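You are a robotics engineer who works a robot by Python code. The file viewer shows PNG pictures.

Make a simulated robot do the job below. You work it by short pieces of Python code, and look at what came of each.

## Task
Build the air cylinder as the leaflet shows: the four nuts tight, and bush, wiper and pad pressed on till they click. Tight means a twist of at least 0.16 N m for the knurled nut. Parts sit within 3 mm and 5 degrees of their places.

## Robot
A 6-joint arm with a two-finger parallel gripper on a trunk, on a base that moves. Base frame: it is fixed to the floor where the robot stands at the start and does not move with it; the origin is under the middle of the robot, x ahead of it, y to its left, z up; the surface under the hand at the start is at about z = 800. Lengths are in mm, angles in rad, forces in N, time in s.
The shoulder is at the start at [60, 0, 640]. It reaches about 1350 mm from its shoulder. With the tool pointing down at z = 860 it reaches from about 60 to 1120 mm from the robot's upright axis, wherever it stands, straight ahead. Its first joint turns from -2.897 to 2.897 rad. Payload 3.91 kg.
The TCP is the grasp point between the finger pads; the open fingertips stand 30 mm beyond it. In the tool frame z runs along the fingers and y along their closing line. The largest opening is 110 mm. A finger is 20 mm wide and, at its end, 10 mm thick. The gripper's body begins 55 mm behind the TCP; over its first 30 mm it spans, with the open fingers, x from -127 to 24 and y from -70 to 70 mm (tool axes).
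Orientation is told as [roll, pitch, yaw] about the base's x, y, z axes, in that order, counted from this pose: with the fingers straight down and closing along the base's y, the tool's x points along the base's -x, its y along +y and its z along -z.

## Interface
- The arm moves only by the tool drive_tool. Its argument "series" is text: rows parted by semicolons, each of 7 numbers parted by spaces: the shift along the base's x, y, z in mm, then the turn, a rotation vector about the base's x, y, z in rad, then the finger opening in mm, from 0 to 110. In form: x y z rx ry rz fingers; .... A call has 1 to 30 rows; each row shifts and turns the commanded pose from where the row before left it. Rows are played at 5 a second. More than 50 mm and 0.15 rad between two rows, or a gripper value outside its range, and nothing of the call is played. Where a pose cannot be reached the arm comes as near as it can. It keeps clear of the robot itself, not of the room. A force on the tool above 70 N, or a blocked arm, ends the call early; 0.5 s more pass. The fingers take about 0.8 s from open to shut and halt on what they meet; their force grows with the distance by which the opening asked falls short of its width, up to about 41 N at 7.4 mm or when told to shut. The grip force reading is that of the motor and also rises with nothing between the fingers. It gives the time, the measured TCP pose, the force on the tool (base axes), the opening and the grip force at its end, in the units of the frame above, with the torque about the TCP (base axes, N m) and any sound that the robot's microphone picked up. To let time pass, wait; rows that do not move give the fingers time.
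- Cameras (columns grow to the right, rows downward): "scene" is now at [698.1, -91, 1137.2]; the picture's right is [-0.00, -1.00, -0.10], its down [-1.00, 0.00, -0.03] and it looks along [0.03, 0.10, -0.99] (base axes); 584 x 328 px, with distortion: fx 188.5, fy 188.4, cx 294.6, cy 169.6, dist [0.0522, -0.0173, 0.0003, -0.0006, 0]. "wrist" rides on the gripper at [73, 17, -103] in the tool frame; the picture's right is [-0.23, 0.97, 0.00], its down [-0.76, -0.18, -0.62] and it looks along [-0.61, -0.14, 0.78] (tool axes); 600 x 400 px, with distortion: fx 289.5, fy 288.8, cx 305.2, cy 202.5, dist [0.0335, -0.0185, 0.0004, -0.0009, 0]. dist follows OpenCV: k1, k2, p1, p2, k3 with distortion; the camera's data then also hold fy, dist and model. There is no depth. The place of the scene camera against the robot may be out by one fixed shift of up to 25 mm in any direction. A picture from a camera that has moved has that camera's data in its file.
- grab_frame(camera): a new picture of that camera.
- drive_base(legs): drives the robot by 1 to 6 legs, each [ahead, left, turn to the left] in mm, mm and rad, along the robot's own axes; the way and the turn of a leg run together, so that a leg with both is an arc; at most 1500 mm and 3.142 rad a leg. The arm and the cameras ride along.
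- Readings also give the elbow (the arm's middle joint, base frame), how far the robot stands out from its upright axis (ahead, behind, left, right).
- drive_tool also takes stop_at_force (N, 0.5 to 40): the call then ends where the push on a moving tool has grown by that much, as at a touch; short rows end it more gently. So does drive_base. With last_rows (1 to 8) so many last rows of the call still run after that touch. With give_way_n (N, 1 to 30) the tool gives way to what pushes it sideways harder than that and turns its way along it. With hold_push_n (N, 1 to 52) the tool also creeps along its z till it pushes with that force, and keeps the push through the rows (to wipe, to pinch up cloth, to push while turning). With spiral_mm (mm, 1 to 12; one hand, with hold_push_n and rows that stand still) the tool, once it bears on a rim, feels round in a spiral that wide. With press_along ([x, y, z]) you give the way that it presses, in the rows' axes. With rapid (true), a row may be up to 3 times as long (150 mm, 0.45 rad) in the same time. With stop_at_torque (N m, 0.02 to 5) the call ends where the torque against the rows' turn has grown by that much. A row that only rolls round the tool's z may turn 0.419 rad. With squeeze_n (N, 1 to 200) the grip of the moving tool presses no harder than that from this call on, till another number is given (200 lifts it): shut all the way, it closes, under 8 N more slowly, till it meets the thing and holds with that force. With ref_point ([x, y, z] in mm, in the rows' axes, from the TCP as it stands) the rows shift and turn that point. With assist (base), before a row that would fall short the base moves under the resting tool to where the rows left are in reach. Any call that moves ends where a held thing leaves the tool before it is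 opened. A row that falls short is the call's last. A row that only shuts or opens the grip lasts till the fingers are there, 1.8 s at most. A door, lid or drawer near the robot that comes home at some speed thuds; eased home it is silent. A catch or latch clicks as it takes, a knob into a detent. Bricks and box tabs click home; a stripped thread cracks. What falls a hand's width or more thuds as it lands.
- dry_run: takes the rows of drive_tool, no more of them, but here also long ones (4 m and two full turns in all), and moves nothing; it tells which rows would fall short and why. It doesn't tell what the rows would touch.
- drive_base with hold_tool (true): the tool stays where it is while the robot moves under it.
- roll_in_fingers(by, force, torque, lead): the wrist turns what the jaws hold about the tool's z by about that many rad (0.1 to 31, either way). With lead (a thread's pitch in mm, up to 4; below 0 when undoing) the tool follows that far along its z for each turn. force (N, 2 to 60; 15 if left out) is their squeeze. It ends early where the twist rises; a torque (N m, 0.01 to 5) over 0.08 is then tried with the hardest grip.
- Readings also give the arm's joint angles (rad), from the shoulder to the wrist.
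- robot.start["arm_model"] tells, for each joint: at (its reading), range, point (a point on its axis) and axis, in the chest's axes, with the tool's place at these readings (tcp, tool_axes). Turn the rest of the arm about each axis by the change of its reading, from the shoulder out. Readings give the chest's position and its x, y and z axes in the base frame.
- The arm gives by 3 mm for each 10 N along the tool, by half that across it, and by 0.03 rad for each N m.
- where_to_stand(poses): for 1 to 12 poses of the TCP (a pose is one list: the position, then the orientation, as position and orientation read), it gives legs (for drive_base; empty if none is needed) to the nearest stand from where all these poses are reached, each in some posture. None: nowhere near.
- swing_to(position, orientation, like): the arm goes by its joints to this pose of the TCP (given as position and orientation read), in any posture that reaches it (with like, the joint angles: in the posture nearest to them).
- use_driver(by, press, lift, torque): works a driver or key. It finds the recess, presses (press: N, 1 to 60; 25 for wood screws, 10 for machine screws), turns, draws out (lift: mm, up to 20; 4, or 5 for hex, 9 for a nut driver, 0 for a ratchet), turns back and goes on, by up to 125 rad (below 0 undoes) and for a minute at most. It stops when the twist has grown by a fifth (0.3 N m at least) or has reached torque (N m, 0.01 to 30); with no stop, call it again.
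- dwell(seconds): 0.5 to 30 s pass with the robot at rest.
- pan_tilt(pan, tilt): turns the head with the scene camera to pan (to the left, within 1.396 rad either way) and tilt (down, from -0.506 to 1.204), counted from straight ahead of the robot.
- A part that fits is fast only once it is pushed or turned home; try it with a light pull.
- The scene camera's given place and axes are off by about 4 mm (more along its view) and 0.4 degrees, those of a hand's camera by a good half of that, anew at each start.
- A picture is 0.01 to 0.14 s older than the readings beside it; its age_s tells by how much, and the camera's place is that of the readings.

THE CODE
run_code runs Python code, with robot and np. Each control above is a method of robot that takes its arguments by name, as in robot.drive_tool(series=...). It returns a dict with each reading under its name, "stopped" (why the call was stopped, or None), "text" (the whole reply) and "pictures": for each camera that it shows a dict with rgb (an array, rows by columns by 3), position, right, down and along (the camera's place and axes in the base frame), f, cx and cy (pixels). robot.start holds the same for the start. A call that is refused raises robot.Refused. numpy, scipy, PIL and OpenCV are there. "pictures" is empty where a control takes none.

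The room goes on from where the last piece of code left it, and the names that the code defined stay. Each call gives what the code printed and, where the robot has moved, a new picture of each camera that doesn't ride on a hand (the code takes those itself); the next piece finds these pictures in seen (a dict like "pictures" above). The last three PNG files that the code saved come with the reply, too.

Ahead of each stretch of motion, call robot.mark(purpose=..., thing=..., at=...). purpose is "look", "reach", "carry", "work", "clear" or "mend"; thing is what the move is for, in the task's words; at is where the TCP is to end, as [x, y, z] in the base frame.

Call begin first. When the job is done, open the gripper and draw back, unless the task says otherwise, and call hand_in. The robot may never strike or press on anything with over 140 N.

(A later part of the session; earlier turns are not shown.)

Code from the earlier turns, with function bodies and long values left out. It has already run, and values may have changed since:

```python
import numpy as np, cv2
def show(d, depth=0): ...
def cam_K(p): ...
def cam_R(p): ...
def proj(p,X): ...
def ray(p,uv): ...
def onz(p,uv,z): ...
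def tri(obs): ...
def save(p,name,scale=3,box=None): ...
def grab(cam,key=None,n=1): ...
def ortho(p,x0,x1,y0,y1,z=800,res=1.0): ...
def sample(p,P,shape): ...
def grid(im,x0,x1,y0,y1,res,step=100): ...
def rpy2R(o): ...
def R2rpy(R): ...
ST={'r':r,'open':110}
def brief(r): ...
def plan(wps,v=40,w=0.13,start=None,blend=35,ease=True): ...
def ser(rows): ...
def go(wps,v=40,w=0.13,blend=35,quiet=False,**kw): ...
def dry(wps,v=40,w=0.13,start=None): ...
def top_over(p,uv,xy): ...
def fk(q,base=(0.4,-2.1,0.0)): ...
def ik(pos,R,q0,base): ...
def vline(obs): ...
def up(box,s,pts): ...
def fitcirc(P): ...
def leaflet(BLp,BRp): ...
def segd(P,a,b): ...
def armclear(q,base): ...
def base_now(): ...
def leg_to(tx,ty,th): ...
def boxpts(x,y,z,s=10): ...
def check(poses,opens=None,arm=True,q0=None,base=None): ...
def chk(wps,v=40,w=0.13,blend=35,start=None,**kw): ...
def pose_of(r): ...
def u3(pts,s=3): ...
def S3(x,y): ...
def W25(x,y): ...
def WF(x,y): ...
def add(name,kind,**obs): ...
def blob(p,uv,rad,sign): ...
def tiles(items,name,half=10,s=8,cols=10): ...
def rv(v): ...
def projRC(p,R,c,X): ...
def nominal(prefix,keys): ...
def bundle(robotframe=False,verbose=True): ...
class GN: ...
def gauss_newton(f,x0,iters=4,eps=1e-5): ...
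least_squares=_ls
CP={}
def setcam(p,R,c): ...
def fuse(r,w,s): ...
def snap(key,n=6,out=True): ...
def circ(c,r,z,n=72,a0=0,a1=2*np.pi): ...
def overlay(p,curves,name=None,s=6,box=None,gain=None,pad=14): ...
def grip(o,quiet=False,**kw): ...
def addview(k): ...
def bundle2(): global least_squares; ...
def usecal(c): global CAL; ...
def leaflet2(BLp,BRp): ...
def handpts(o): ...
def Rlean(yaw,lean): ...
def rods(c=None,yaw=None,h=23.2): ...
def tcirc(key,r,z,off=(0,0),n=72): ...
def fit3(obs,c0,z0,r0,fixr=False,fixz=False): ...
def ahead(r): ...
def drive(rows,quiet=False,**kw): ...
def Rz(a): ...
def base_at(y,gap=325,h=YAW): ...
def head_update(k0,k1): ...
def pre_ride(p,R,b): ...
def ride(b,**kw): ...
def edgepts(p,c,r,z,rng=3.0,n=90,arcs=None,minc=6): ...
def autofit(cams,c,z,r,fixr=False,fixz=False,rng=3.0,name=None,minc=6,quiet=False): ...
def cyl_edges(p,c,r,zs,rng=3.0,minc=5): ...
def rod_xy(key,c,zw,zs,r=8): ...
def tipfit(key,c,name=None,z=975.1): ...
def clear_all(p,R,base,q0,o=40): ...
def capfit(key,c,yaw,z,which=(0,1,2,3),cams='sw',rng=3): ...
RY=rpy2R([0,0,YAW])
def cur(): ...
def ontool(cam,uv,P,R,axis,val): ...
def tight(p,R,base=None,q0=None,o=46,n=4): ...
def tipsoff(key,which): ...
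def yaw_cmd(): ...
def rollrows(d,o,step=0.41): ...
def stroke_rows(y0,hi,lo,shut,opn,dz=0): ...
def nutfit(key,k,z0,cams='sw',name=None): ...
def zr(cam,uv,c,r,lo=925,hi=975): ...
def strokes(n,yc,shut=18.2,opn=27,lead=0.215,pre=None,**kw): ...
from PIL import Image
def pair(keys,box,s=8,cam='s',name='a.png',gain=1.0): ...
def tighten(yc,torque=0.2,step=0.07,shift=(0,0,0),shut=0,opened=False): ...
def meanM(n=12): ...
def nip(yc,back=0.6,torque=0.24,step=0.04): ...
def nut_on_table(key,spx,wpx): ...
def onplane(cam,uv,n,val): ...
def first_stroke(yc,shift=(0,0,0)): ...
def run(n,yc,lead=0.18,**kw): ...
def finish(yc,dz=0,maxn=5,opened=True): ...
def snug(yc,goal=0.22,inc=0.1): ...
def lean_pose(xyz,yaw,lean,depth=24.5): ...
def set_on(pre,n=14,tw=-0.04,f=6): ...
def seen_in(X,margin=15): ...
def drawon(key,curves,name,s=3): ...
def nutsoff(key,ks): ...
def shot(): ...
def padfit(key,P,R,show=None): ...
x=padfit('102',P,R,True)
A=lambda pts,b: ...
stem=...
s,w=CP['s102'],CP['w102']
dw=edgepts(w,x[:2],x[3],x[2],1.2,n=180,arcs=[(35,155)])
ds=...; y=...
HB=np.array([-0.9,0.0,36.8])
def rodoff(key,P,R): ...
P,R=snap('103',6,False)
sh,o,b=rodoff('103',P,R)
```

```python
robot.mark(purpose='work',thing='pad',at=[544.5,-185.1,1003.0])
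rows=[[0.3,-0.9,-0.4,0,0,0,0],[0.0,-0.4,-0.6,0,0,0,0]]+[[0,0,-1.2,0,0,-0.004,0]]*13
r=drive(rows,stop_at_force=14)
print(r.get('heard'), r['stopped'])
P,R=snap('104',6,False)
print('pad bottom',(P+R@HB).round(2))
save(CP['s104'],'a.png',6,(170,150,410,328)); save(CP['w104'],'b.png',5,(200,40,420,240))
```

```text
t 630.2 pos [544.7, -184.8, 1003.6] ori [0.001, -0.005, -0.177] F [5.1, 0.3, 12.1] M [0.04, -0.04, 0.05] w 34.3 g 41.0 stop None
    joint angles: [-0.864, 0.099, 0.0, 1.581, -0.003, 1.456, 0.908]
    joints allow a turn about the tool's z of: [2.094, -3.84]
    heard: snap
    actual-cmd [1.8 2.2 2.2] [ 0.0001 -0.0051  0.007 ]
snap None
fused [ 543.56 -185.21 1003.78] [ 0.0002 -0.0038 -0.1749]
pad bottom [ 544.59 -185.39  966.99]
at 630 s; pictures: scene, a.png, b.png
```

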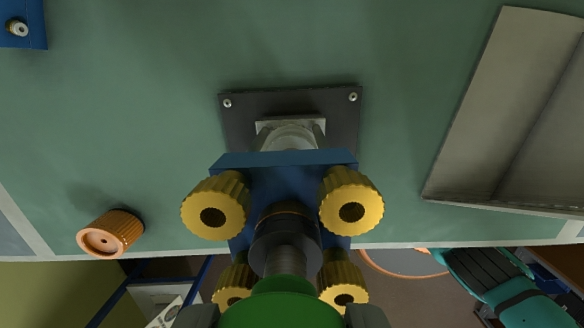

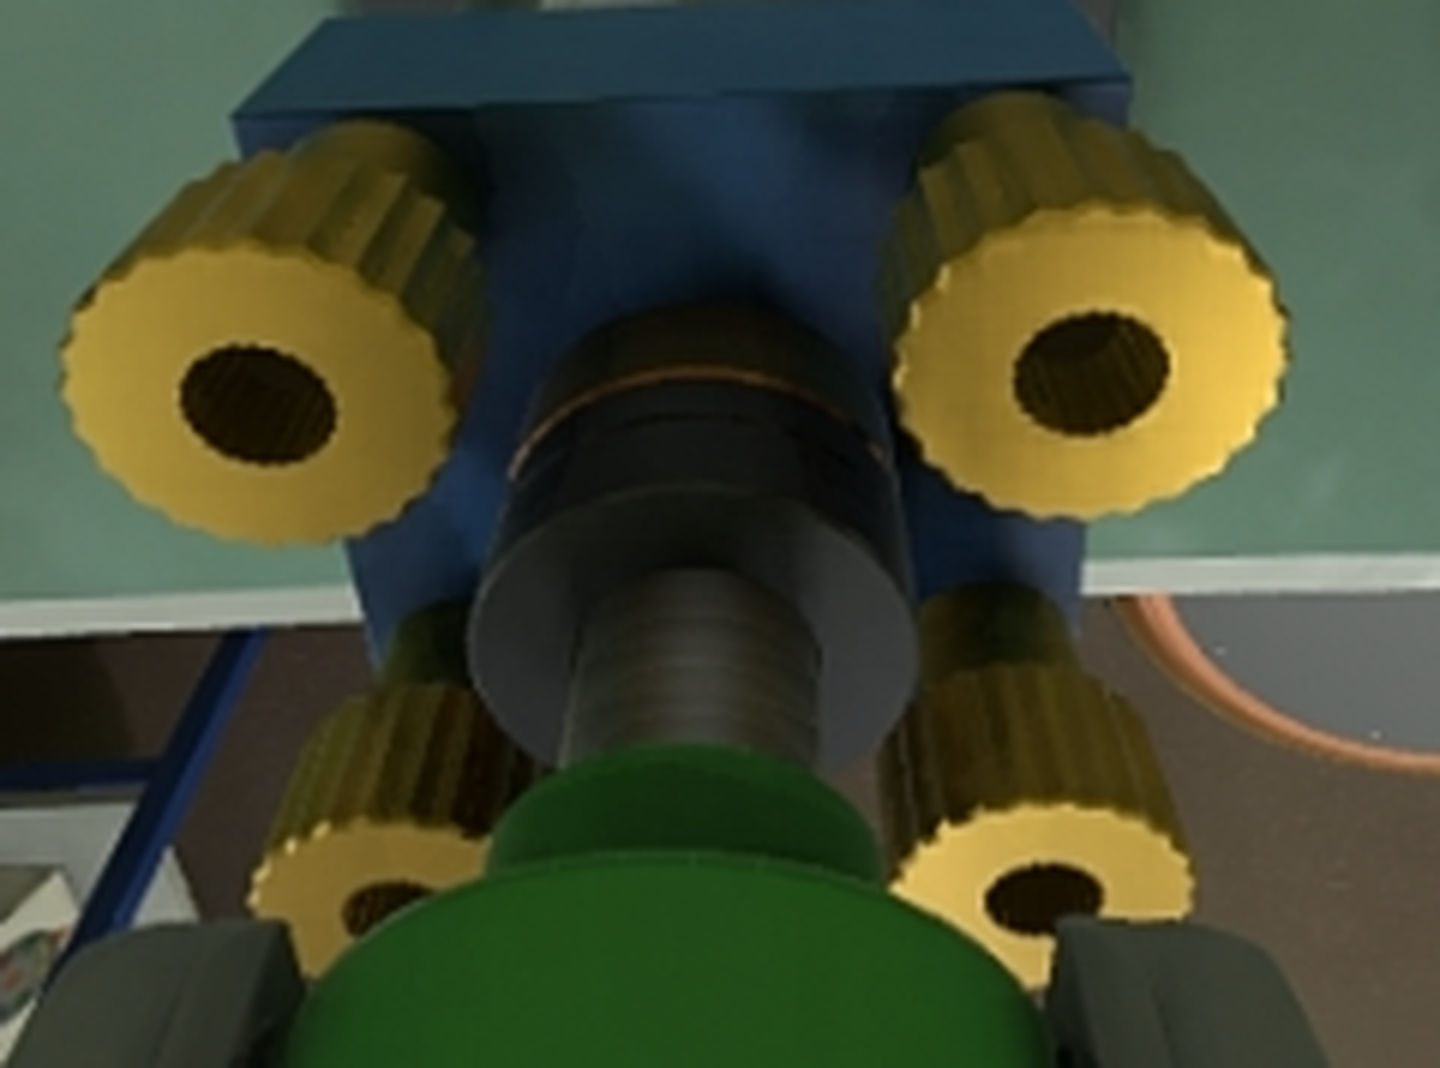

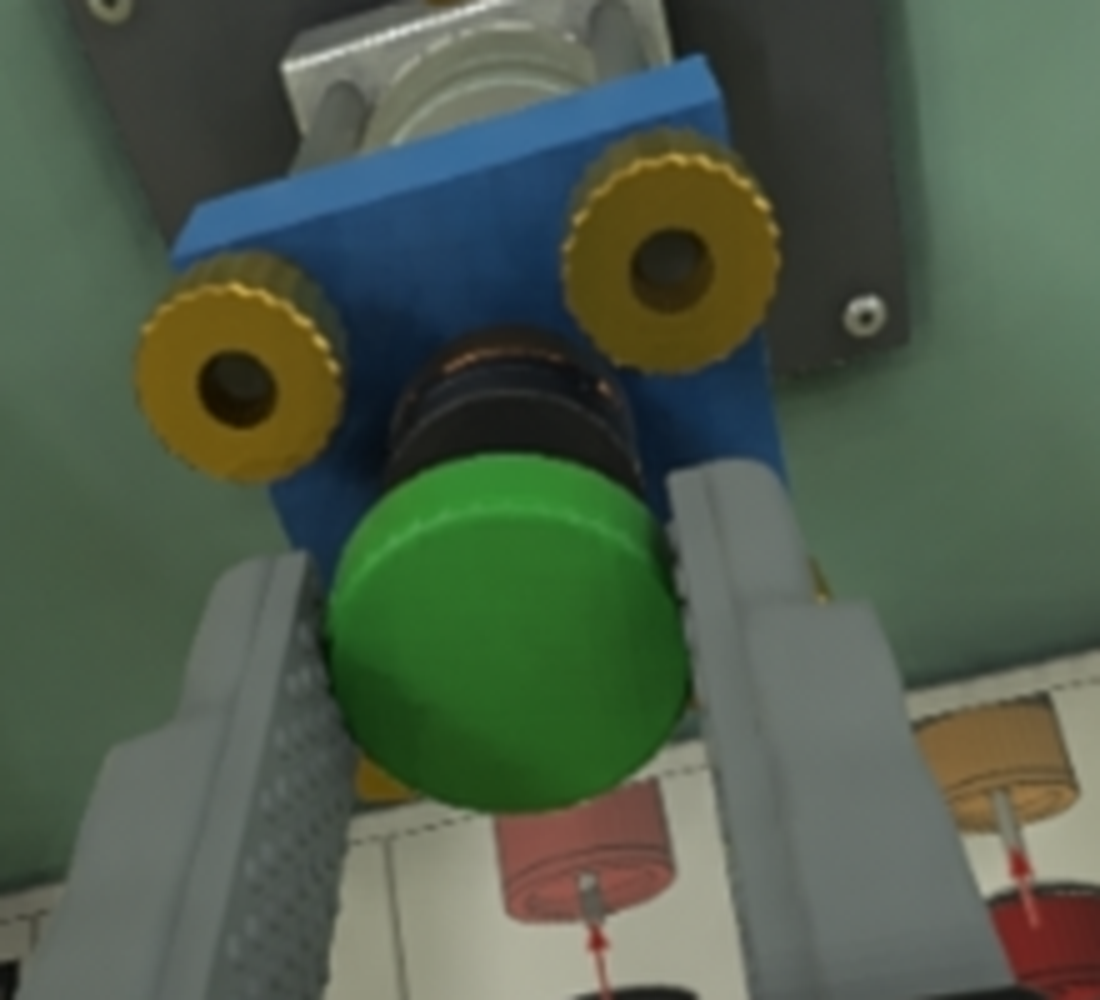

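```python
robot.mark(purpose='work',thing='pad',at=[544.3,-185.1,1005.5])
r=drive([[0.4,0.2,1.5,0,0,0,0],[0.4,0.2,1.5,0,0,0,0],[0.2,0.1,1.5,0,0,0,0],[0,0,1.3,0,0,0,0],[0,0,0,0,0,0,0],[0,0,0,0,0,0,0]])
print(r.get('heard'), r['stopped'])
P,R=snap('105',6,False)
print('pad bottom',(P+R@HB).round(2))
save(CP['s105'],'a.png',6,(170,150,410,328)); save(CP['w105'],'b.png',5,(200,40,420,240))
```

```text
t 631.5 pos [543.4, -186.2, 1003.6] ori [-0.002, 0.004, -0.176] F [-1.2, 0.4, -0.5] M [0.08, 0.06, 0.0] w 34.3 g 41.0 stop None
    mean force: [-1.36, 0.55, -0.6]
    joint angles: [-0.86, 0.099, 0.0, 1.58, -0.002, 1.461, 0.908]
    joints allow a turn about the tool's z of: [2.094, -3.84]
    actual-cmd [-0.5  0.3 -3.6] [-0.0013  0.0043  0.008 ]
None None
fused [ 543.77 -185.75 1003.59] [-0.0017  0.0031 -0.1768]
pad bottom [ 544.54 -185.95  966.79]
at 632 s; pictures: scene, a.png, b.png
```

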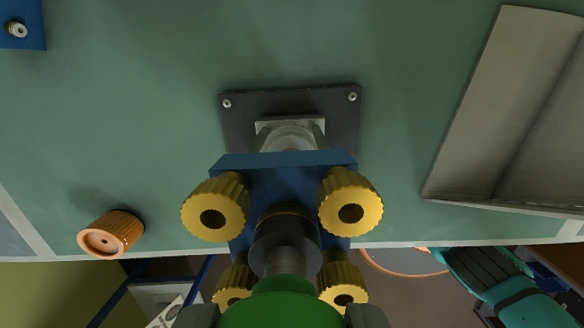

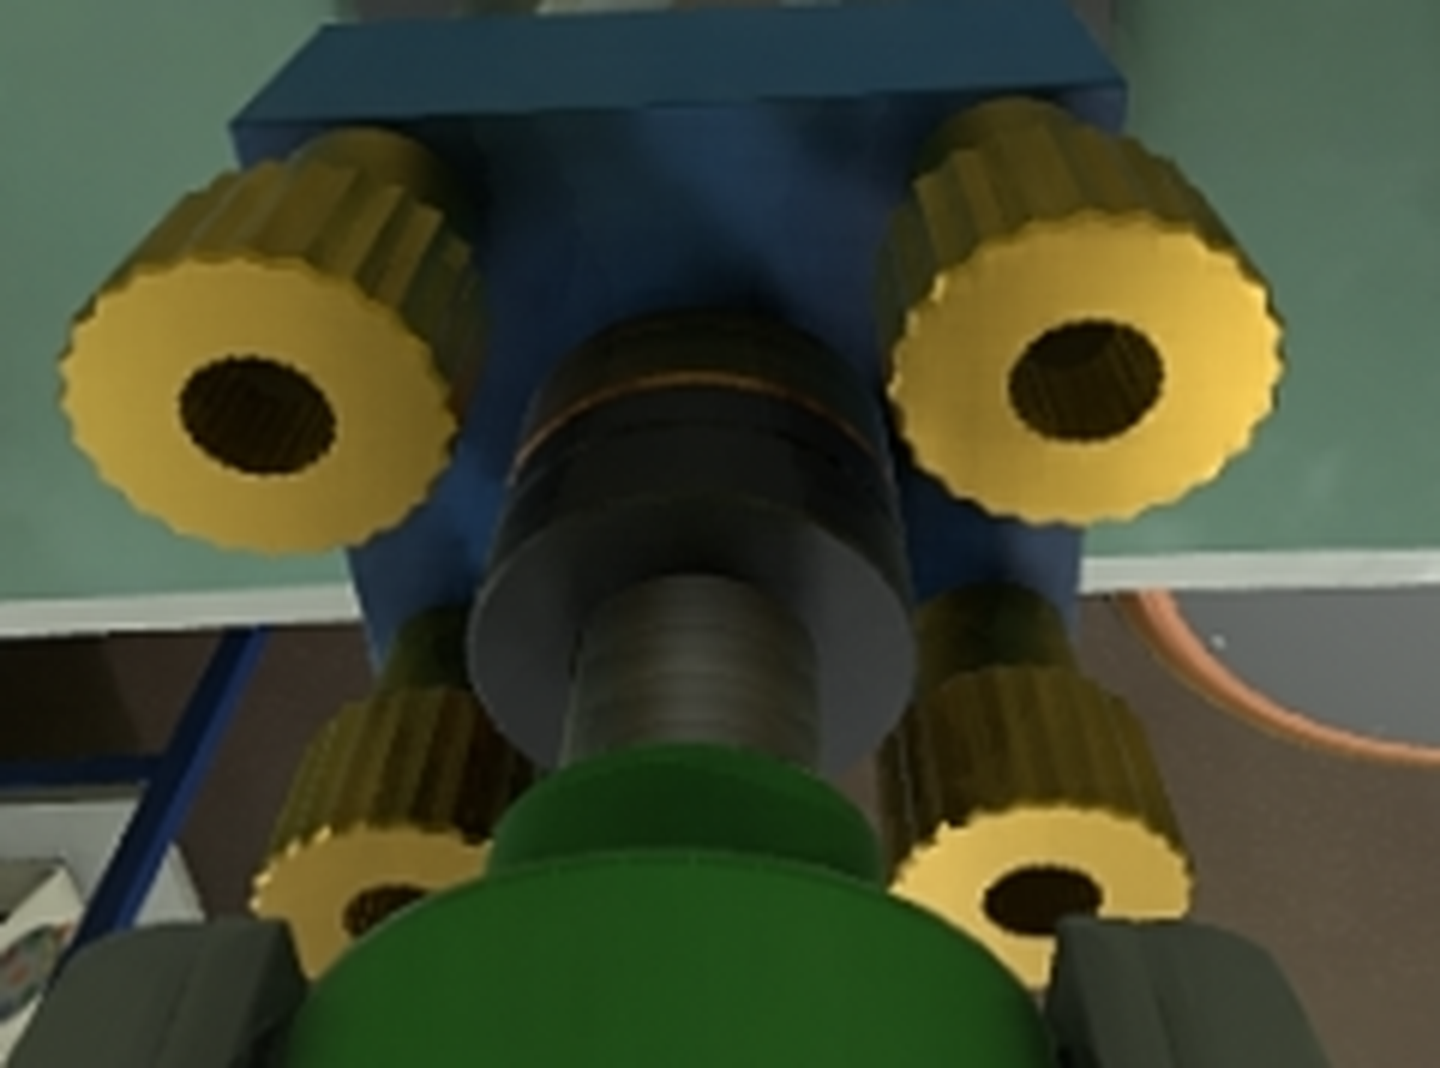

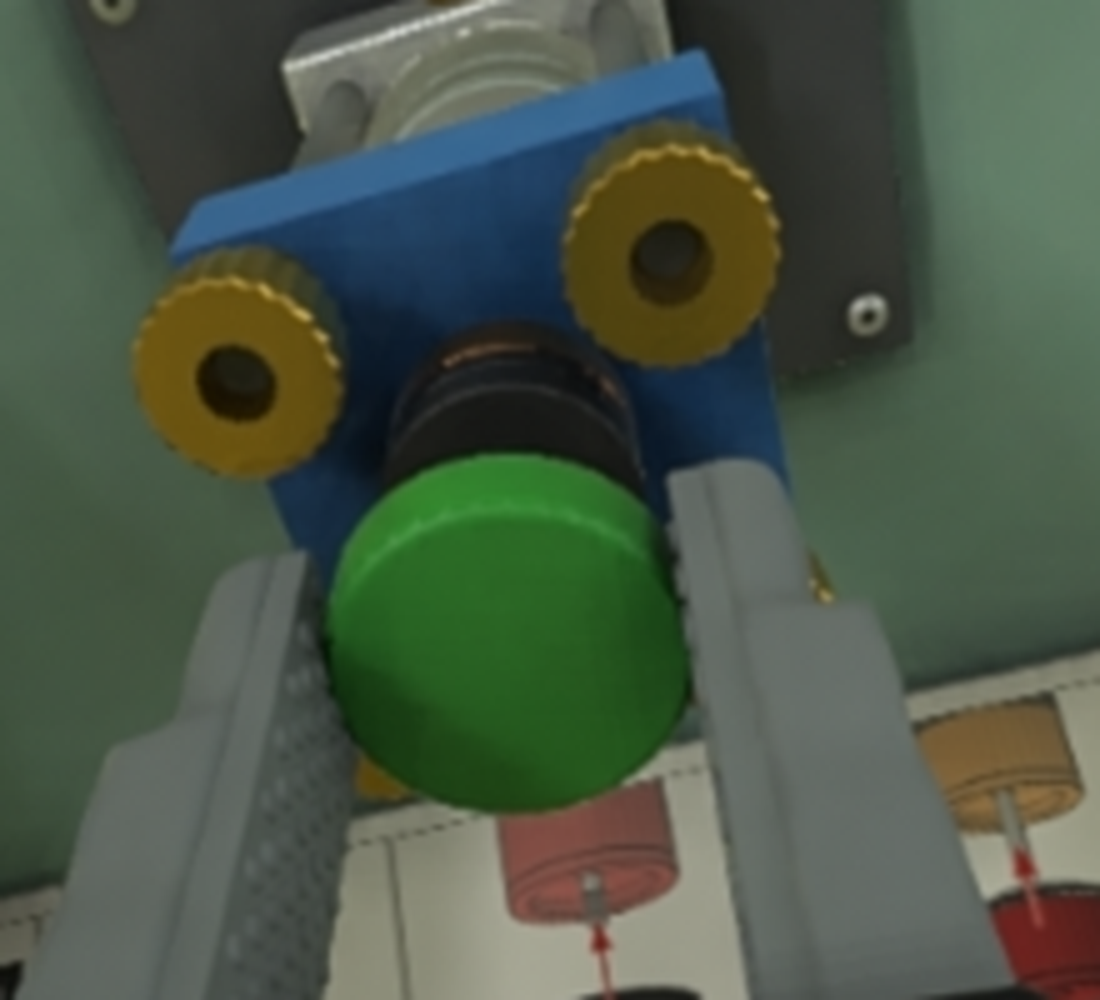

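```python
robot.mark(purpose='work',thing='pad',at=[543.8,-185.6,1006.0])
r=drive([[0,0,1.0,0,0,0,0]]*3+[[0,0,0,0,0,0,0]]*3,stop_at_force=6)
print(r.get('heard'), r['stopped'])
P,R=snap('106',6,False)
print('pad bottom',(P+R@HB).round(2))
save(CP['s106'],'a.png',6,(170,150,410,328)); save(CP['w106'],'b.png',5,(200,40,420,240))
```

```text
t 632.9 pos [543.8, -185.5, 1007.4] ori [-0.003, -0.001, -0.178] F [-0.8, 0.1, -2.8] M [-0.02, 0.0, -0.05] w 34.3 g 40.8 stop None
    mean force: [0.15, 0.07, -2.78]
    joint angles: [-0.862, 0.099, 0.0, 1.574, -0.003, 1.464, 0.909]
    joints allow a turn about the tool's z of: [2.094, -3.84]
    actual-cmd [-0.1  1.  -2.8] [-0.0031 -0.0004  0.006 ]
None None
fused [ 543.98 -185.04 1006.86] [-0.0033 -0.0011 -0.1777]
pad bottom [ 544.89 -185.32  970.06]
at 633 s; pictures: scene, a.png, b.png
```

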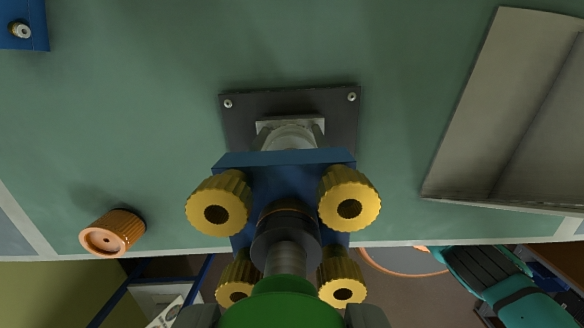

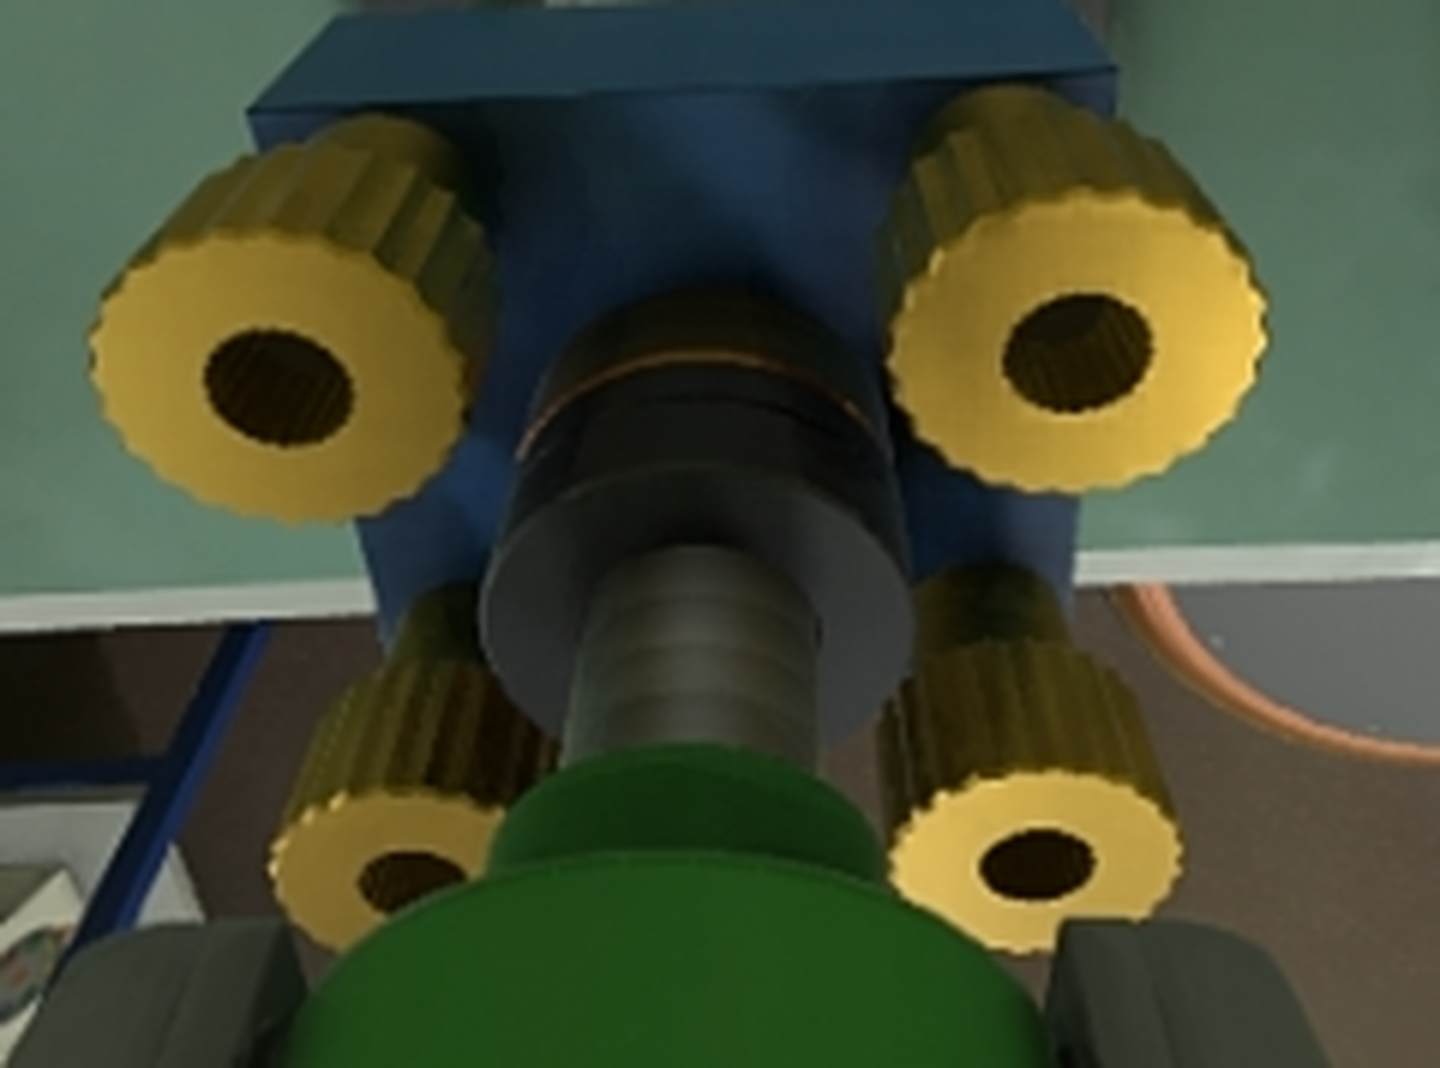

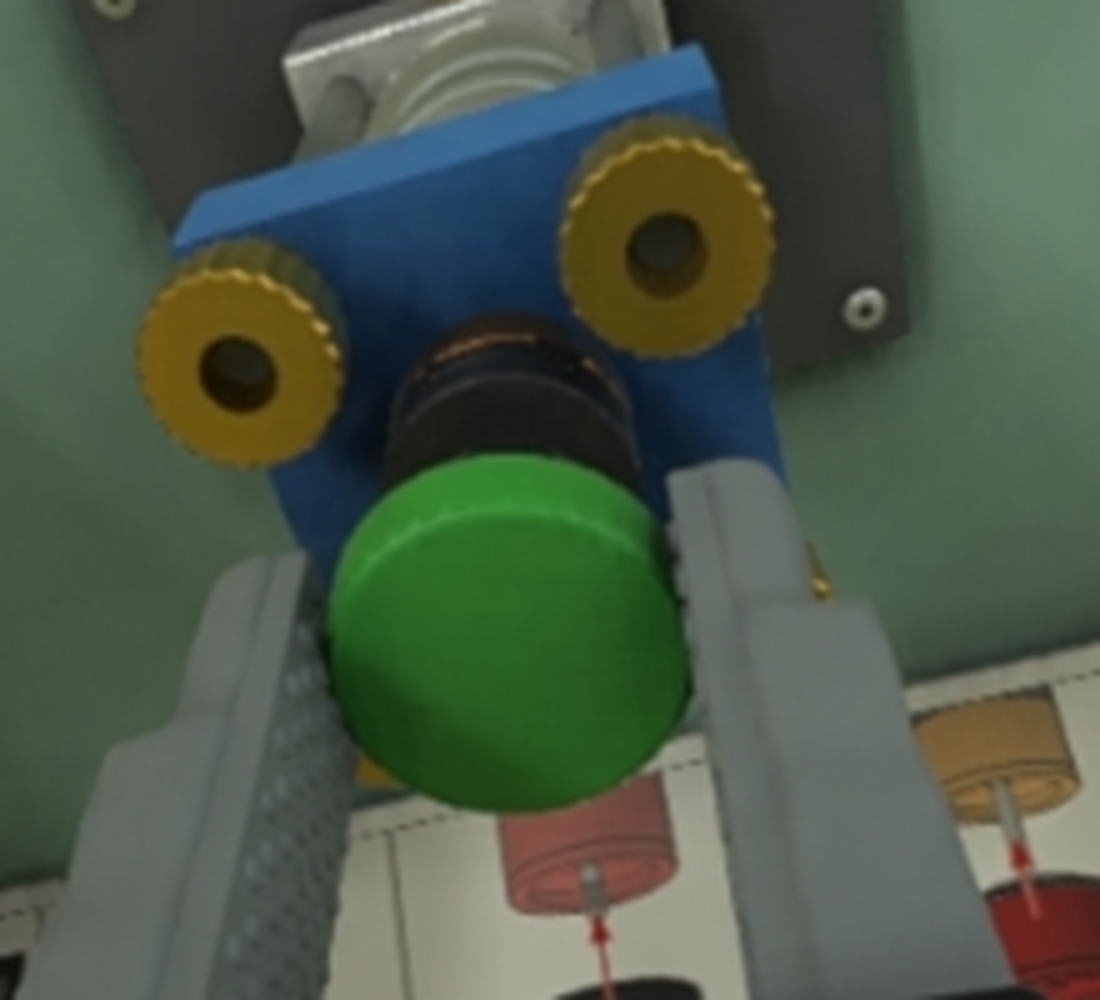

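```python
robot.mark(purpose='work',thing='pad',at=[543.8,-185.3,1003.6])
r=drive([[0,0,-1.3,0,0,0,0]]*4+[[0,0,-0.8,0,0,0,0]]+[[0,0,0,0,0,0,0]]*2,stop_at_force=9)
print(r.get('heard'), r['stopped'])
P,R=snap('107',6,False)
print('pad bottom',(P+R@HB).round(2))
save(CP['s107'],'a.png',6,(170,150,410,328))
```

```text
t 634.5 pos [543.8, -185.6, 1003.4] ori [-0.001, -0.001, -0.178] F [1.0, -0.5, 5.6] M [-0.01, 0.03, 0.03] w 34.3 g 40.8 stop None
    mean force: [0.27, -0.05, 5.57]
    joint angles: [-0.862, 0.099, 0.0, 1.581, -0.003, 1.457, 0.909]
    joints allow a turn about the tool's z of: [2.094, -3.84]
    actual-cmd [-0.1  0.9 -0.8] [-0.0012 -0.0008  0.006 ]
None None
fused [ 543.37 -185.69 1003.25] [-0.0013 -0.0012 -0.1776]
pad bottom [ 544.28 -185.91  966.45]
at 635 s; pictures: scene, a.png
```

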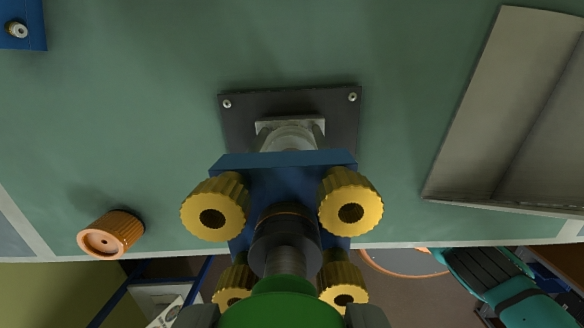

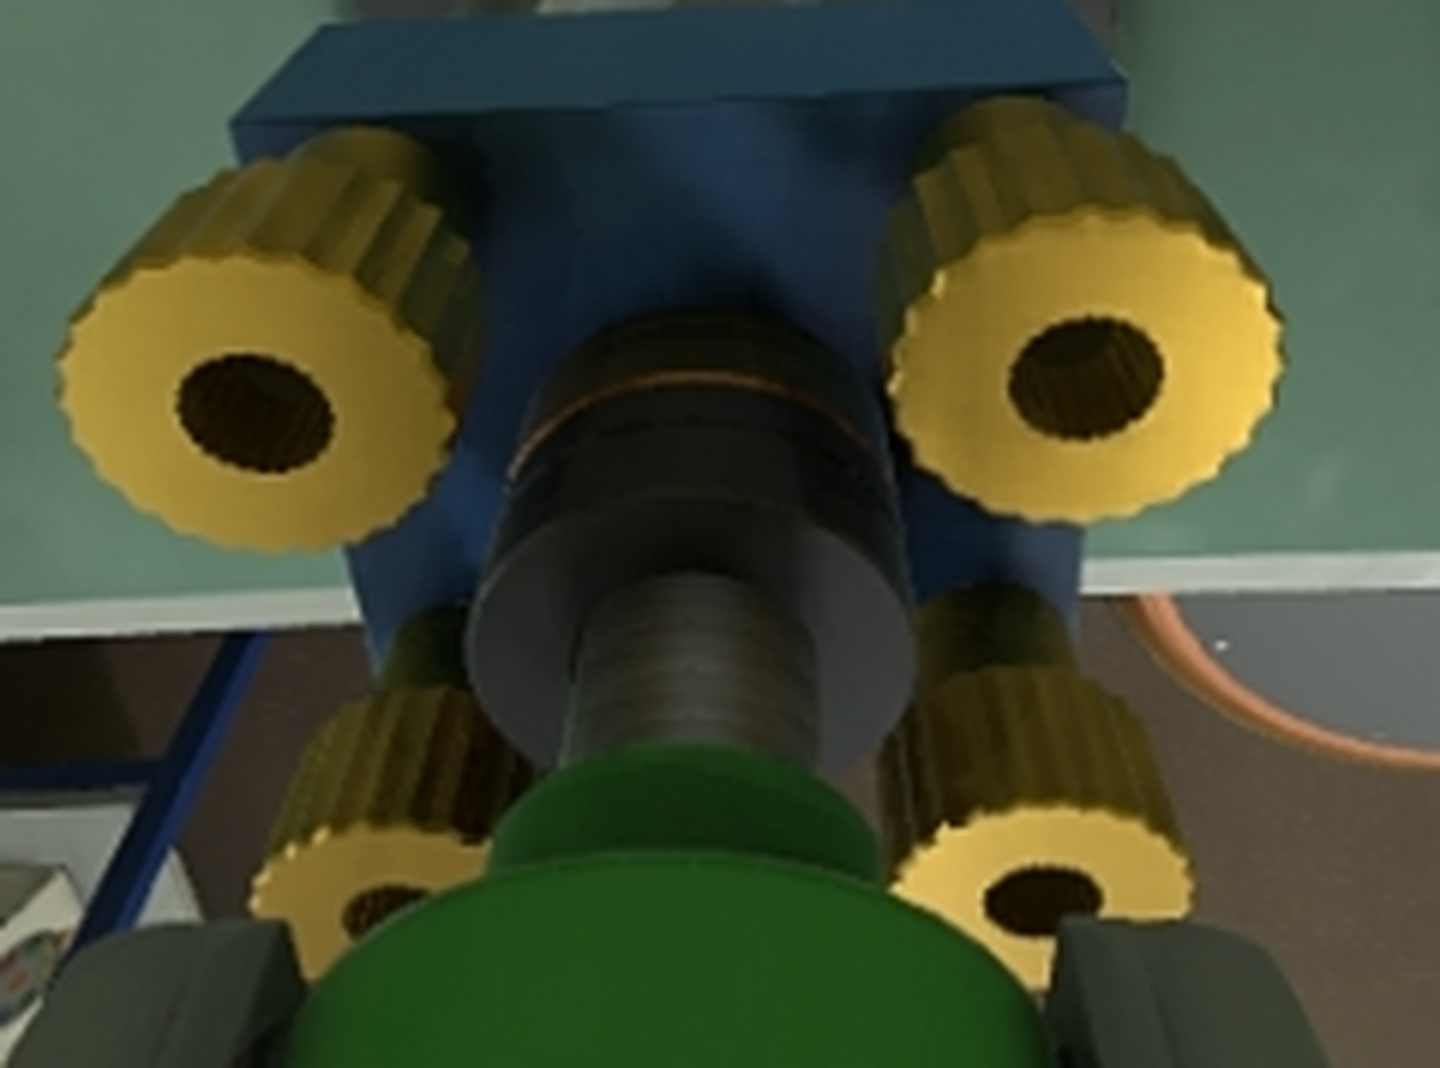

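```python
p0,R0_=cur()
robot.mark(purpose='clear',thing='pad',at=[390,-170,1065])
wps=[((p0[0],p0[1],1060),R0_,62),((390,-170,1068),RY,70)]
ST_open=ST['open']
rows=[[0,0,0,0,0,0,50]]
ST['open']=50
rows2=chk(wps,v=30,w=0.13,blend=22)
_,poses=plan(wps,30,0.13,blend=22)
print([ (p_.round(0)).tolist() for p_,_ in poses])
ST['open']=ST_open
dr=robot.dry_run(series=';'.join(' '.join('%.4f'%x for x in w) for w in rows+rows2))['text']; print(dr[:200])
if 'every row is in reach' in dr:
    r=drive(rows+rows2)
    print(r.get('heard'))
    P,R=snap('108',6,True)
```

```text
10 rows
close: {'fing-cyl': (26, 0)} ik err 0.0 q end [-1.07 -0.05  0.    1.64  0.    1.56  1.07]
[[544.0, -187.0, 1013.0], [544.0, -187.0, 1031.0], [540.0, -186.0, 1053.0], [521.0, -184.0, 1061.0], [495.0, -181.0, 1063.0], [468.0, -178.0, 1064.0], [442.0, -176.0, 1065.0], [416.0, -173.0, 1067.0], [399.0, -171.0, 1068.0], [390.0, -170.0, 1068.0]]
every row is in reach
t 637.8 pos [390.4, -169.0, 1064.0] ori [-0.003, -0.002, -0.124] F [0.4, -0.7, 0.2] M [0.03, 0.01, -0.01] w 69.1 g 0.1 stop None
    joint angles: [-1.068, -0.052, 0.0, 1.641, -0.003, 1.553, 1.063]
    joints allow a turn about the tool's z of: [1.92, -4.014]
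    actual-cmd [ 0.4  1.  -4. ] [-0.0032 -0.0016  0.008 ]
None
fused [ 389.76 -169.2  1064.25] [-0.0028 -0.0009 -0.1242]
at 638 s; pictures: scene, s.png, w.png
```

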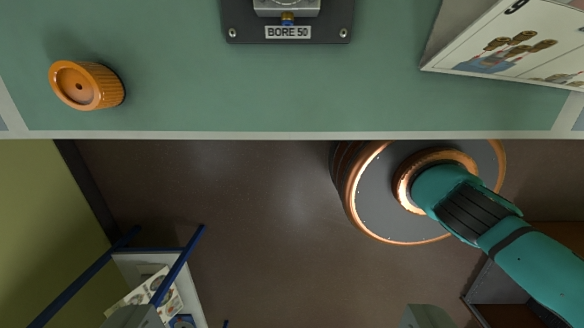

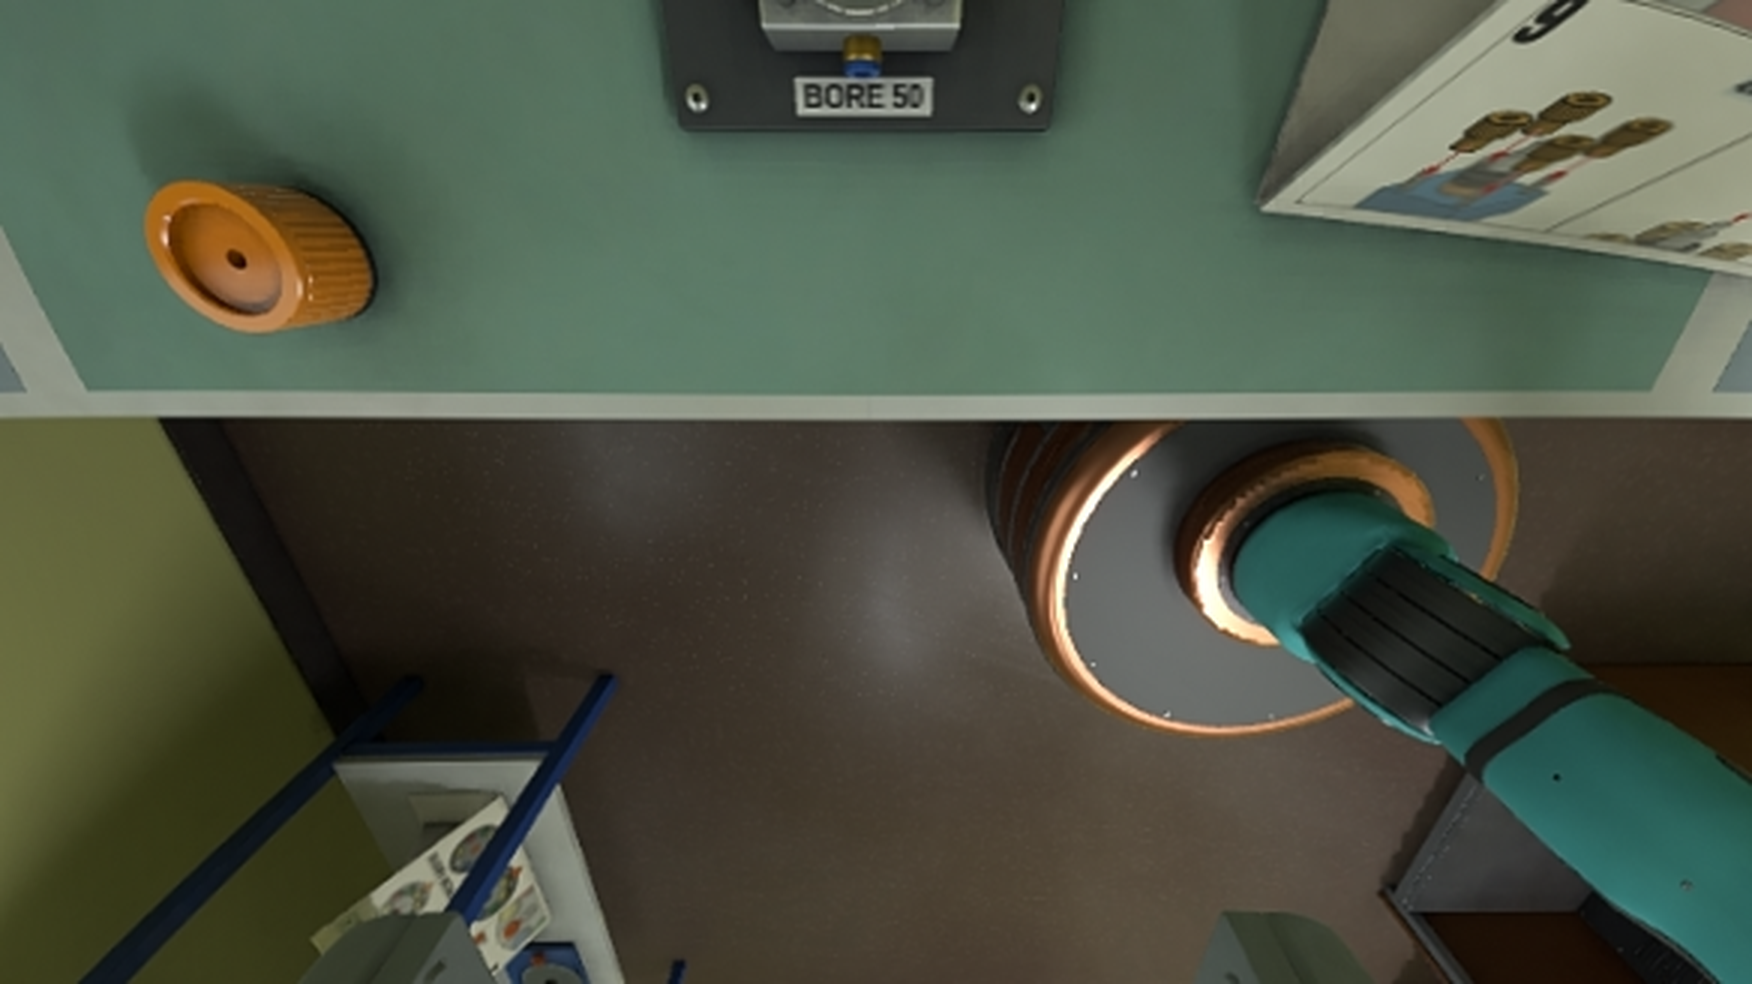

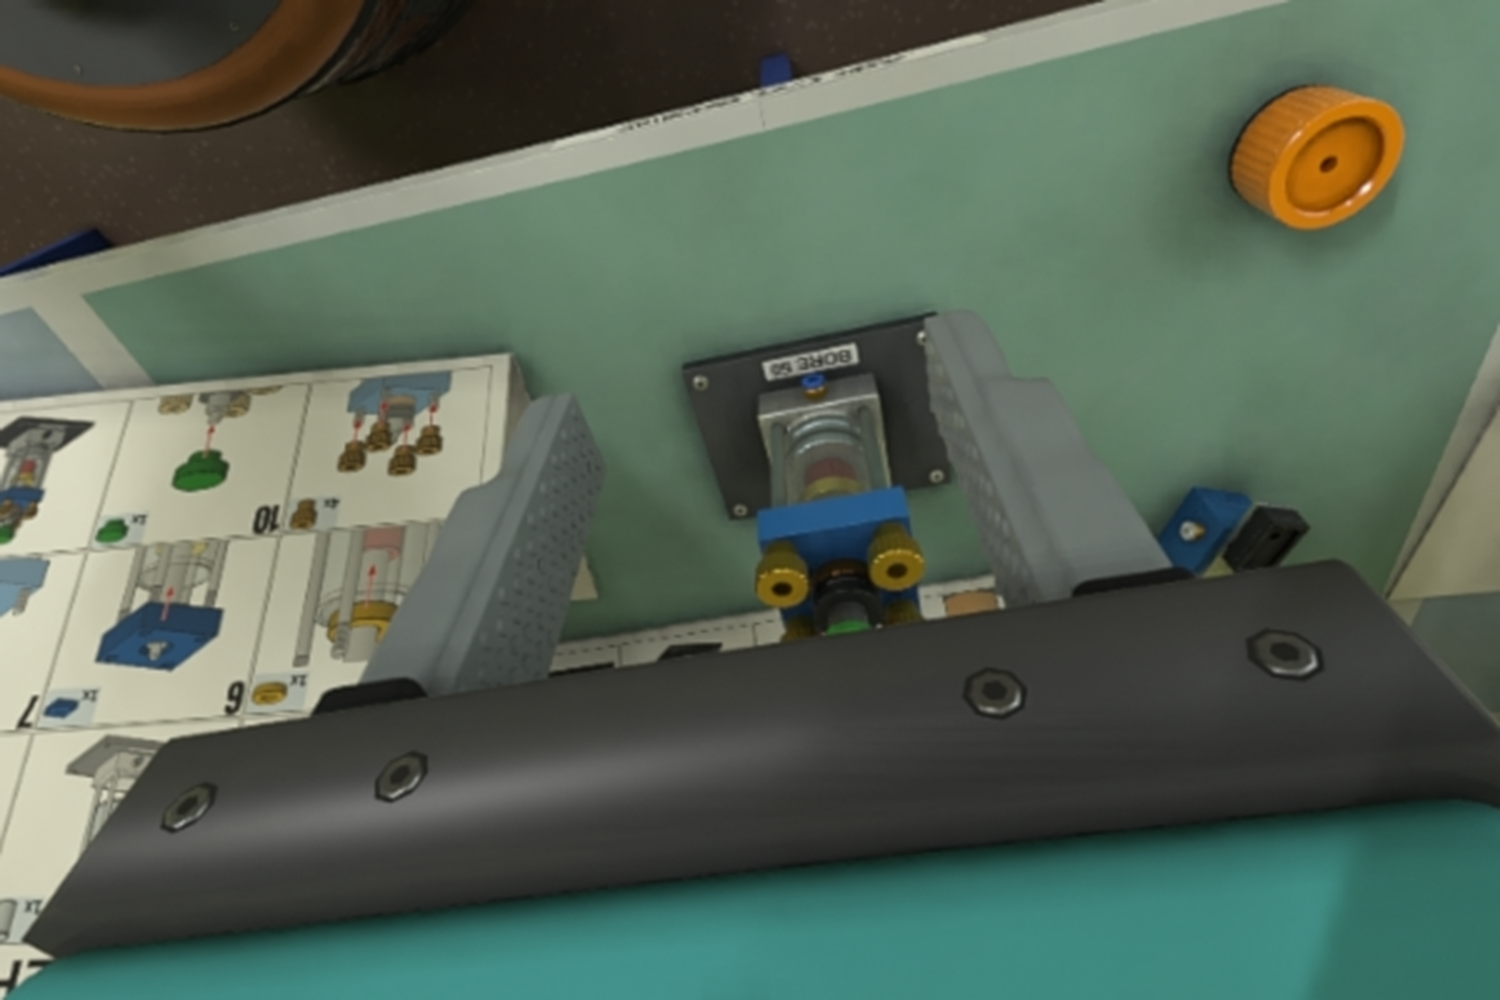

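```python
w=CP['w108']; c=np.array([545.2,-185.5])
curves=[circ(c,10.7,966.6,40),circ(c,14.9,953.5,40)]+[circ(np.array(rods()[k]),4.17,955.4,16) for k in (2,3)]
overlay(w,curves,'b.png',9,(280,135,390,265))
im=w['rgb'][135:265,280:390]; Image.fromarray(np.clip(np.array(Image.fromarray(im[::-1,::-1]).resize((990,1170),Image.LANCZOS))*1.5,0,255).astype(np.uint8)).save('a.png')
im=w['rgb'][135:300,0:215]; Image.fromarray(np.clip(np.array(Image.fromarray(im[::-1,::-1]).resize((215*6,165*6),Image.LANCZOS))*1.3,0,255).astype(np.uint8)).save('c.png')
print(nutsoff('108',(2,3)))
```

```text
b.png box (280, 135, 390, 265) s 9
2 [-0.44 -0.79] 3.88
3 [-0.38 -0.72] 3.82
[-0.4125098  -0.75217764]
at 638 s; pictures: b.png, a.png, c.png
```

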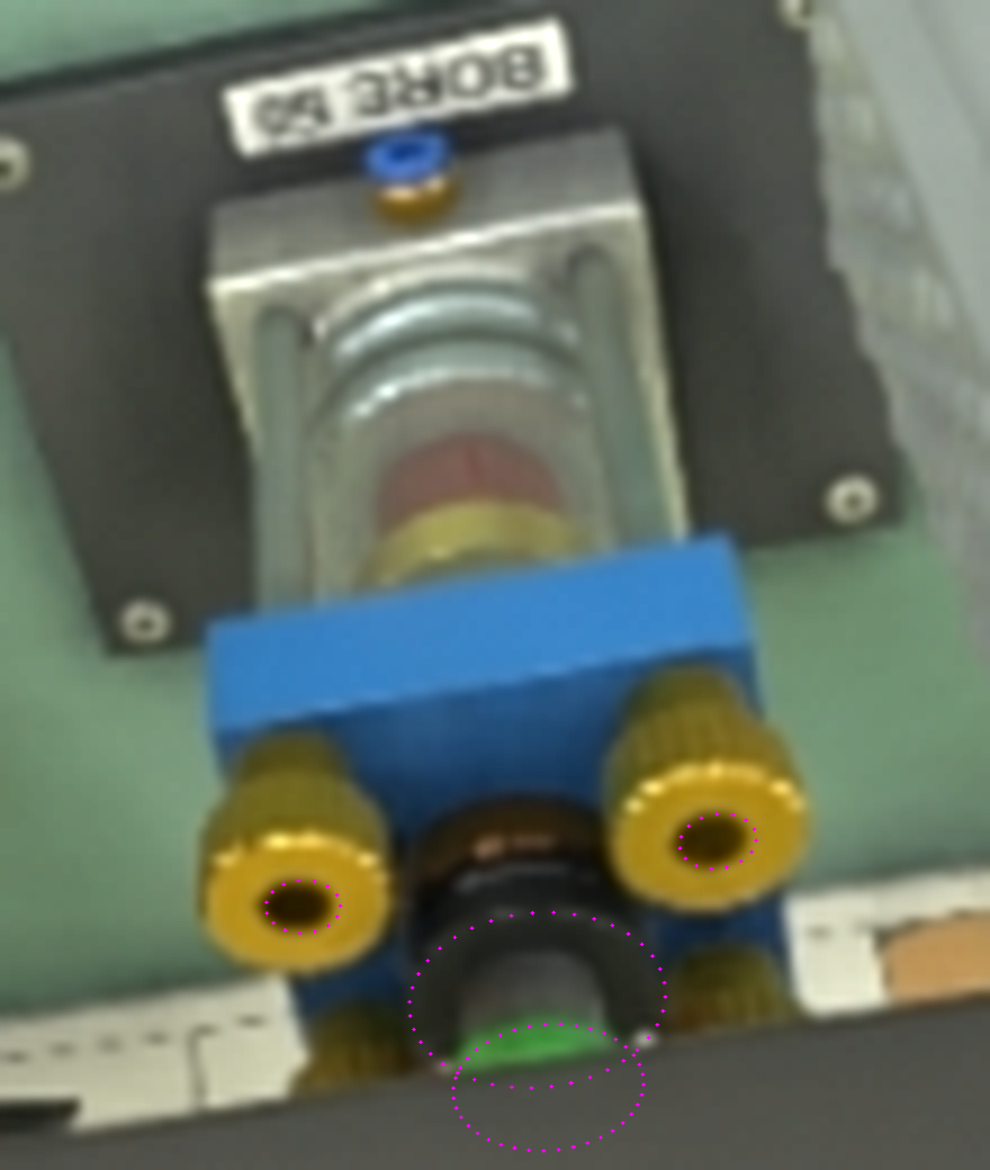

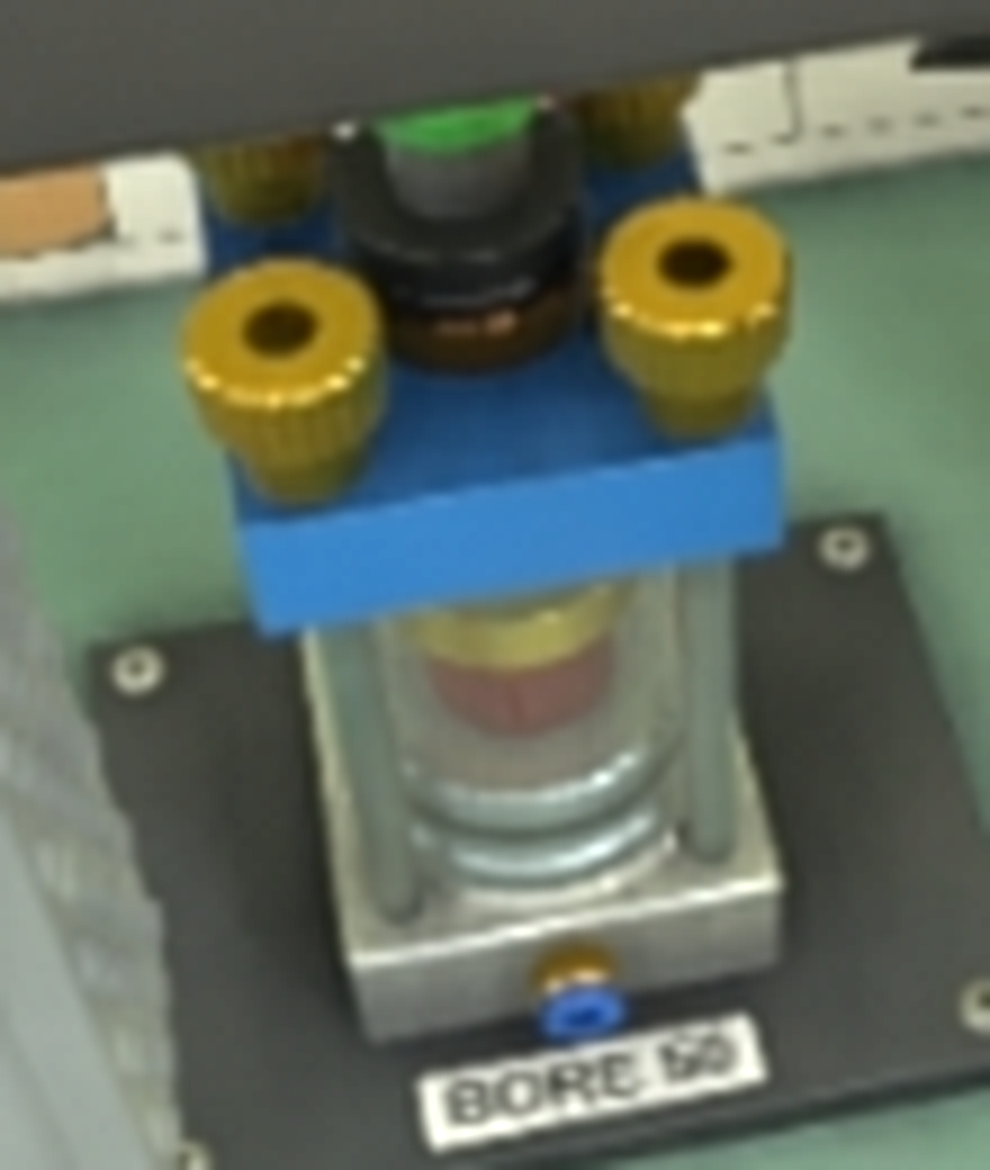

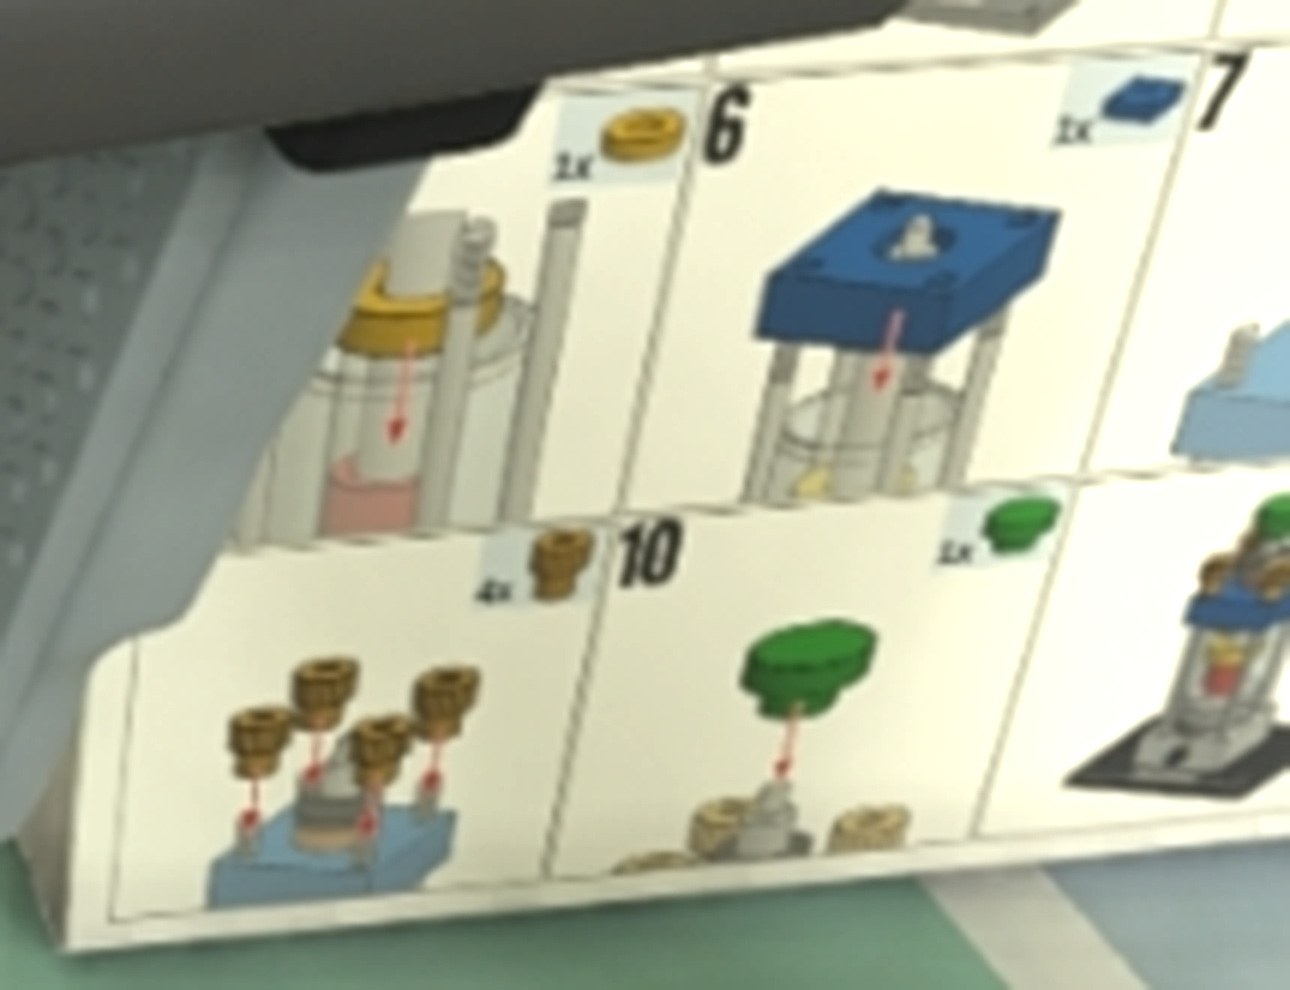

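Request:
hand_in()

```text
Handed in.
```

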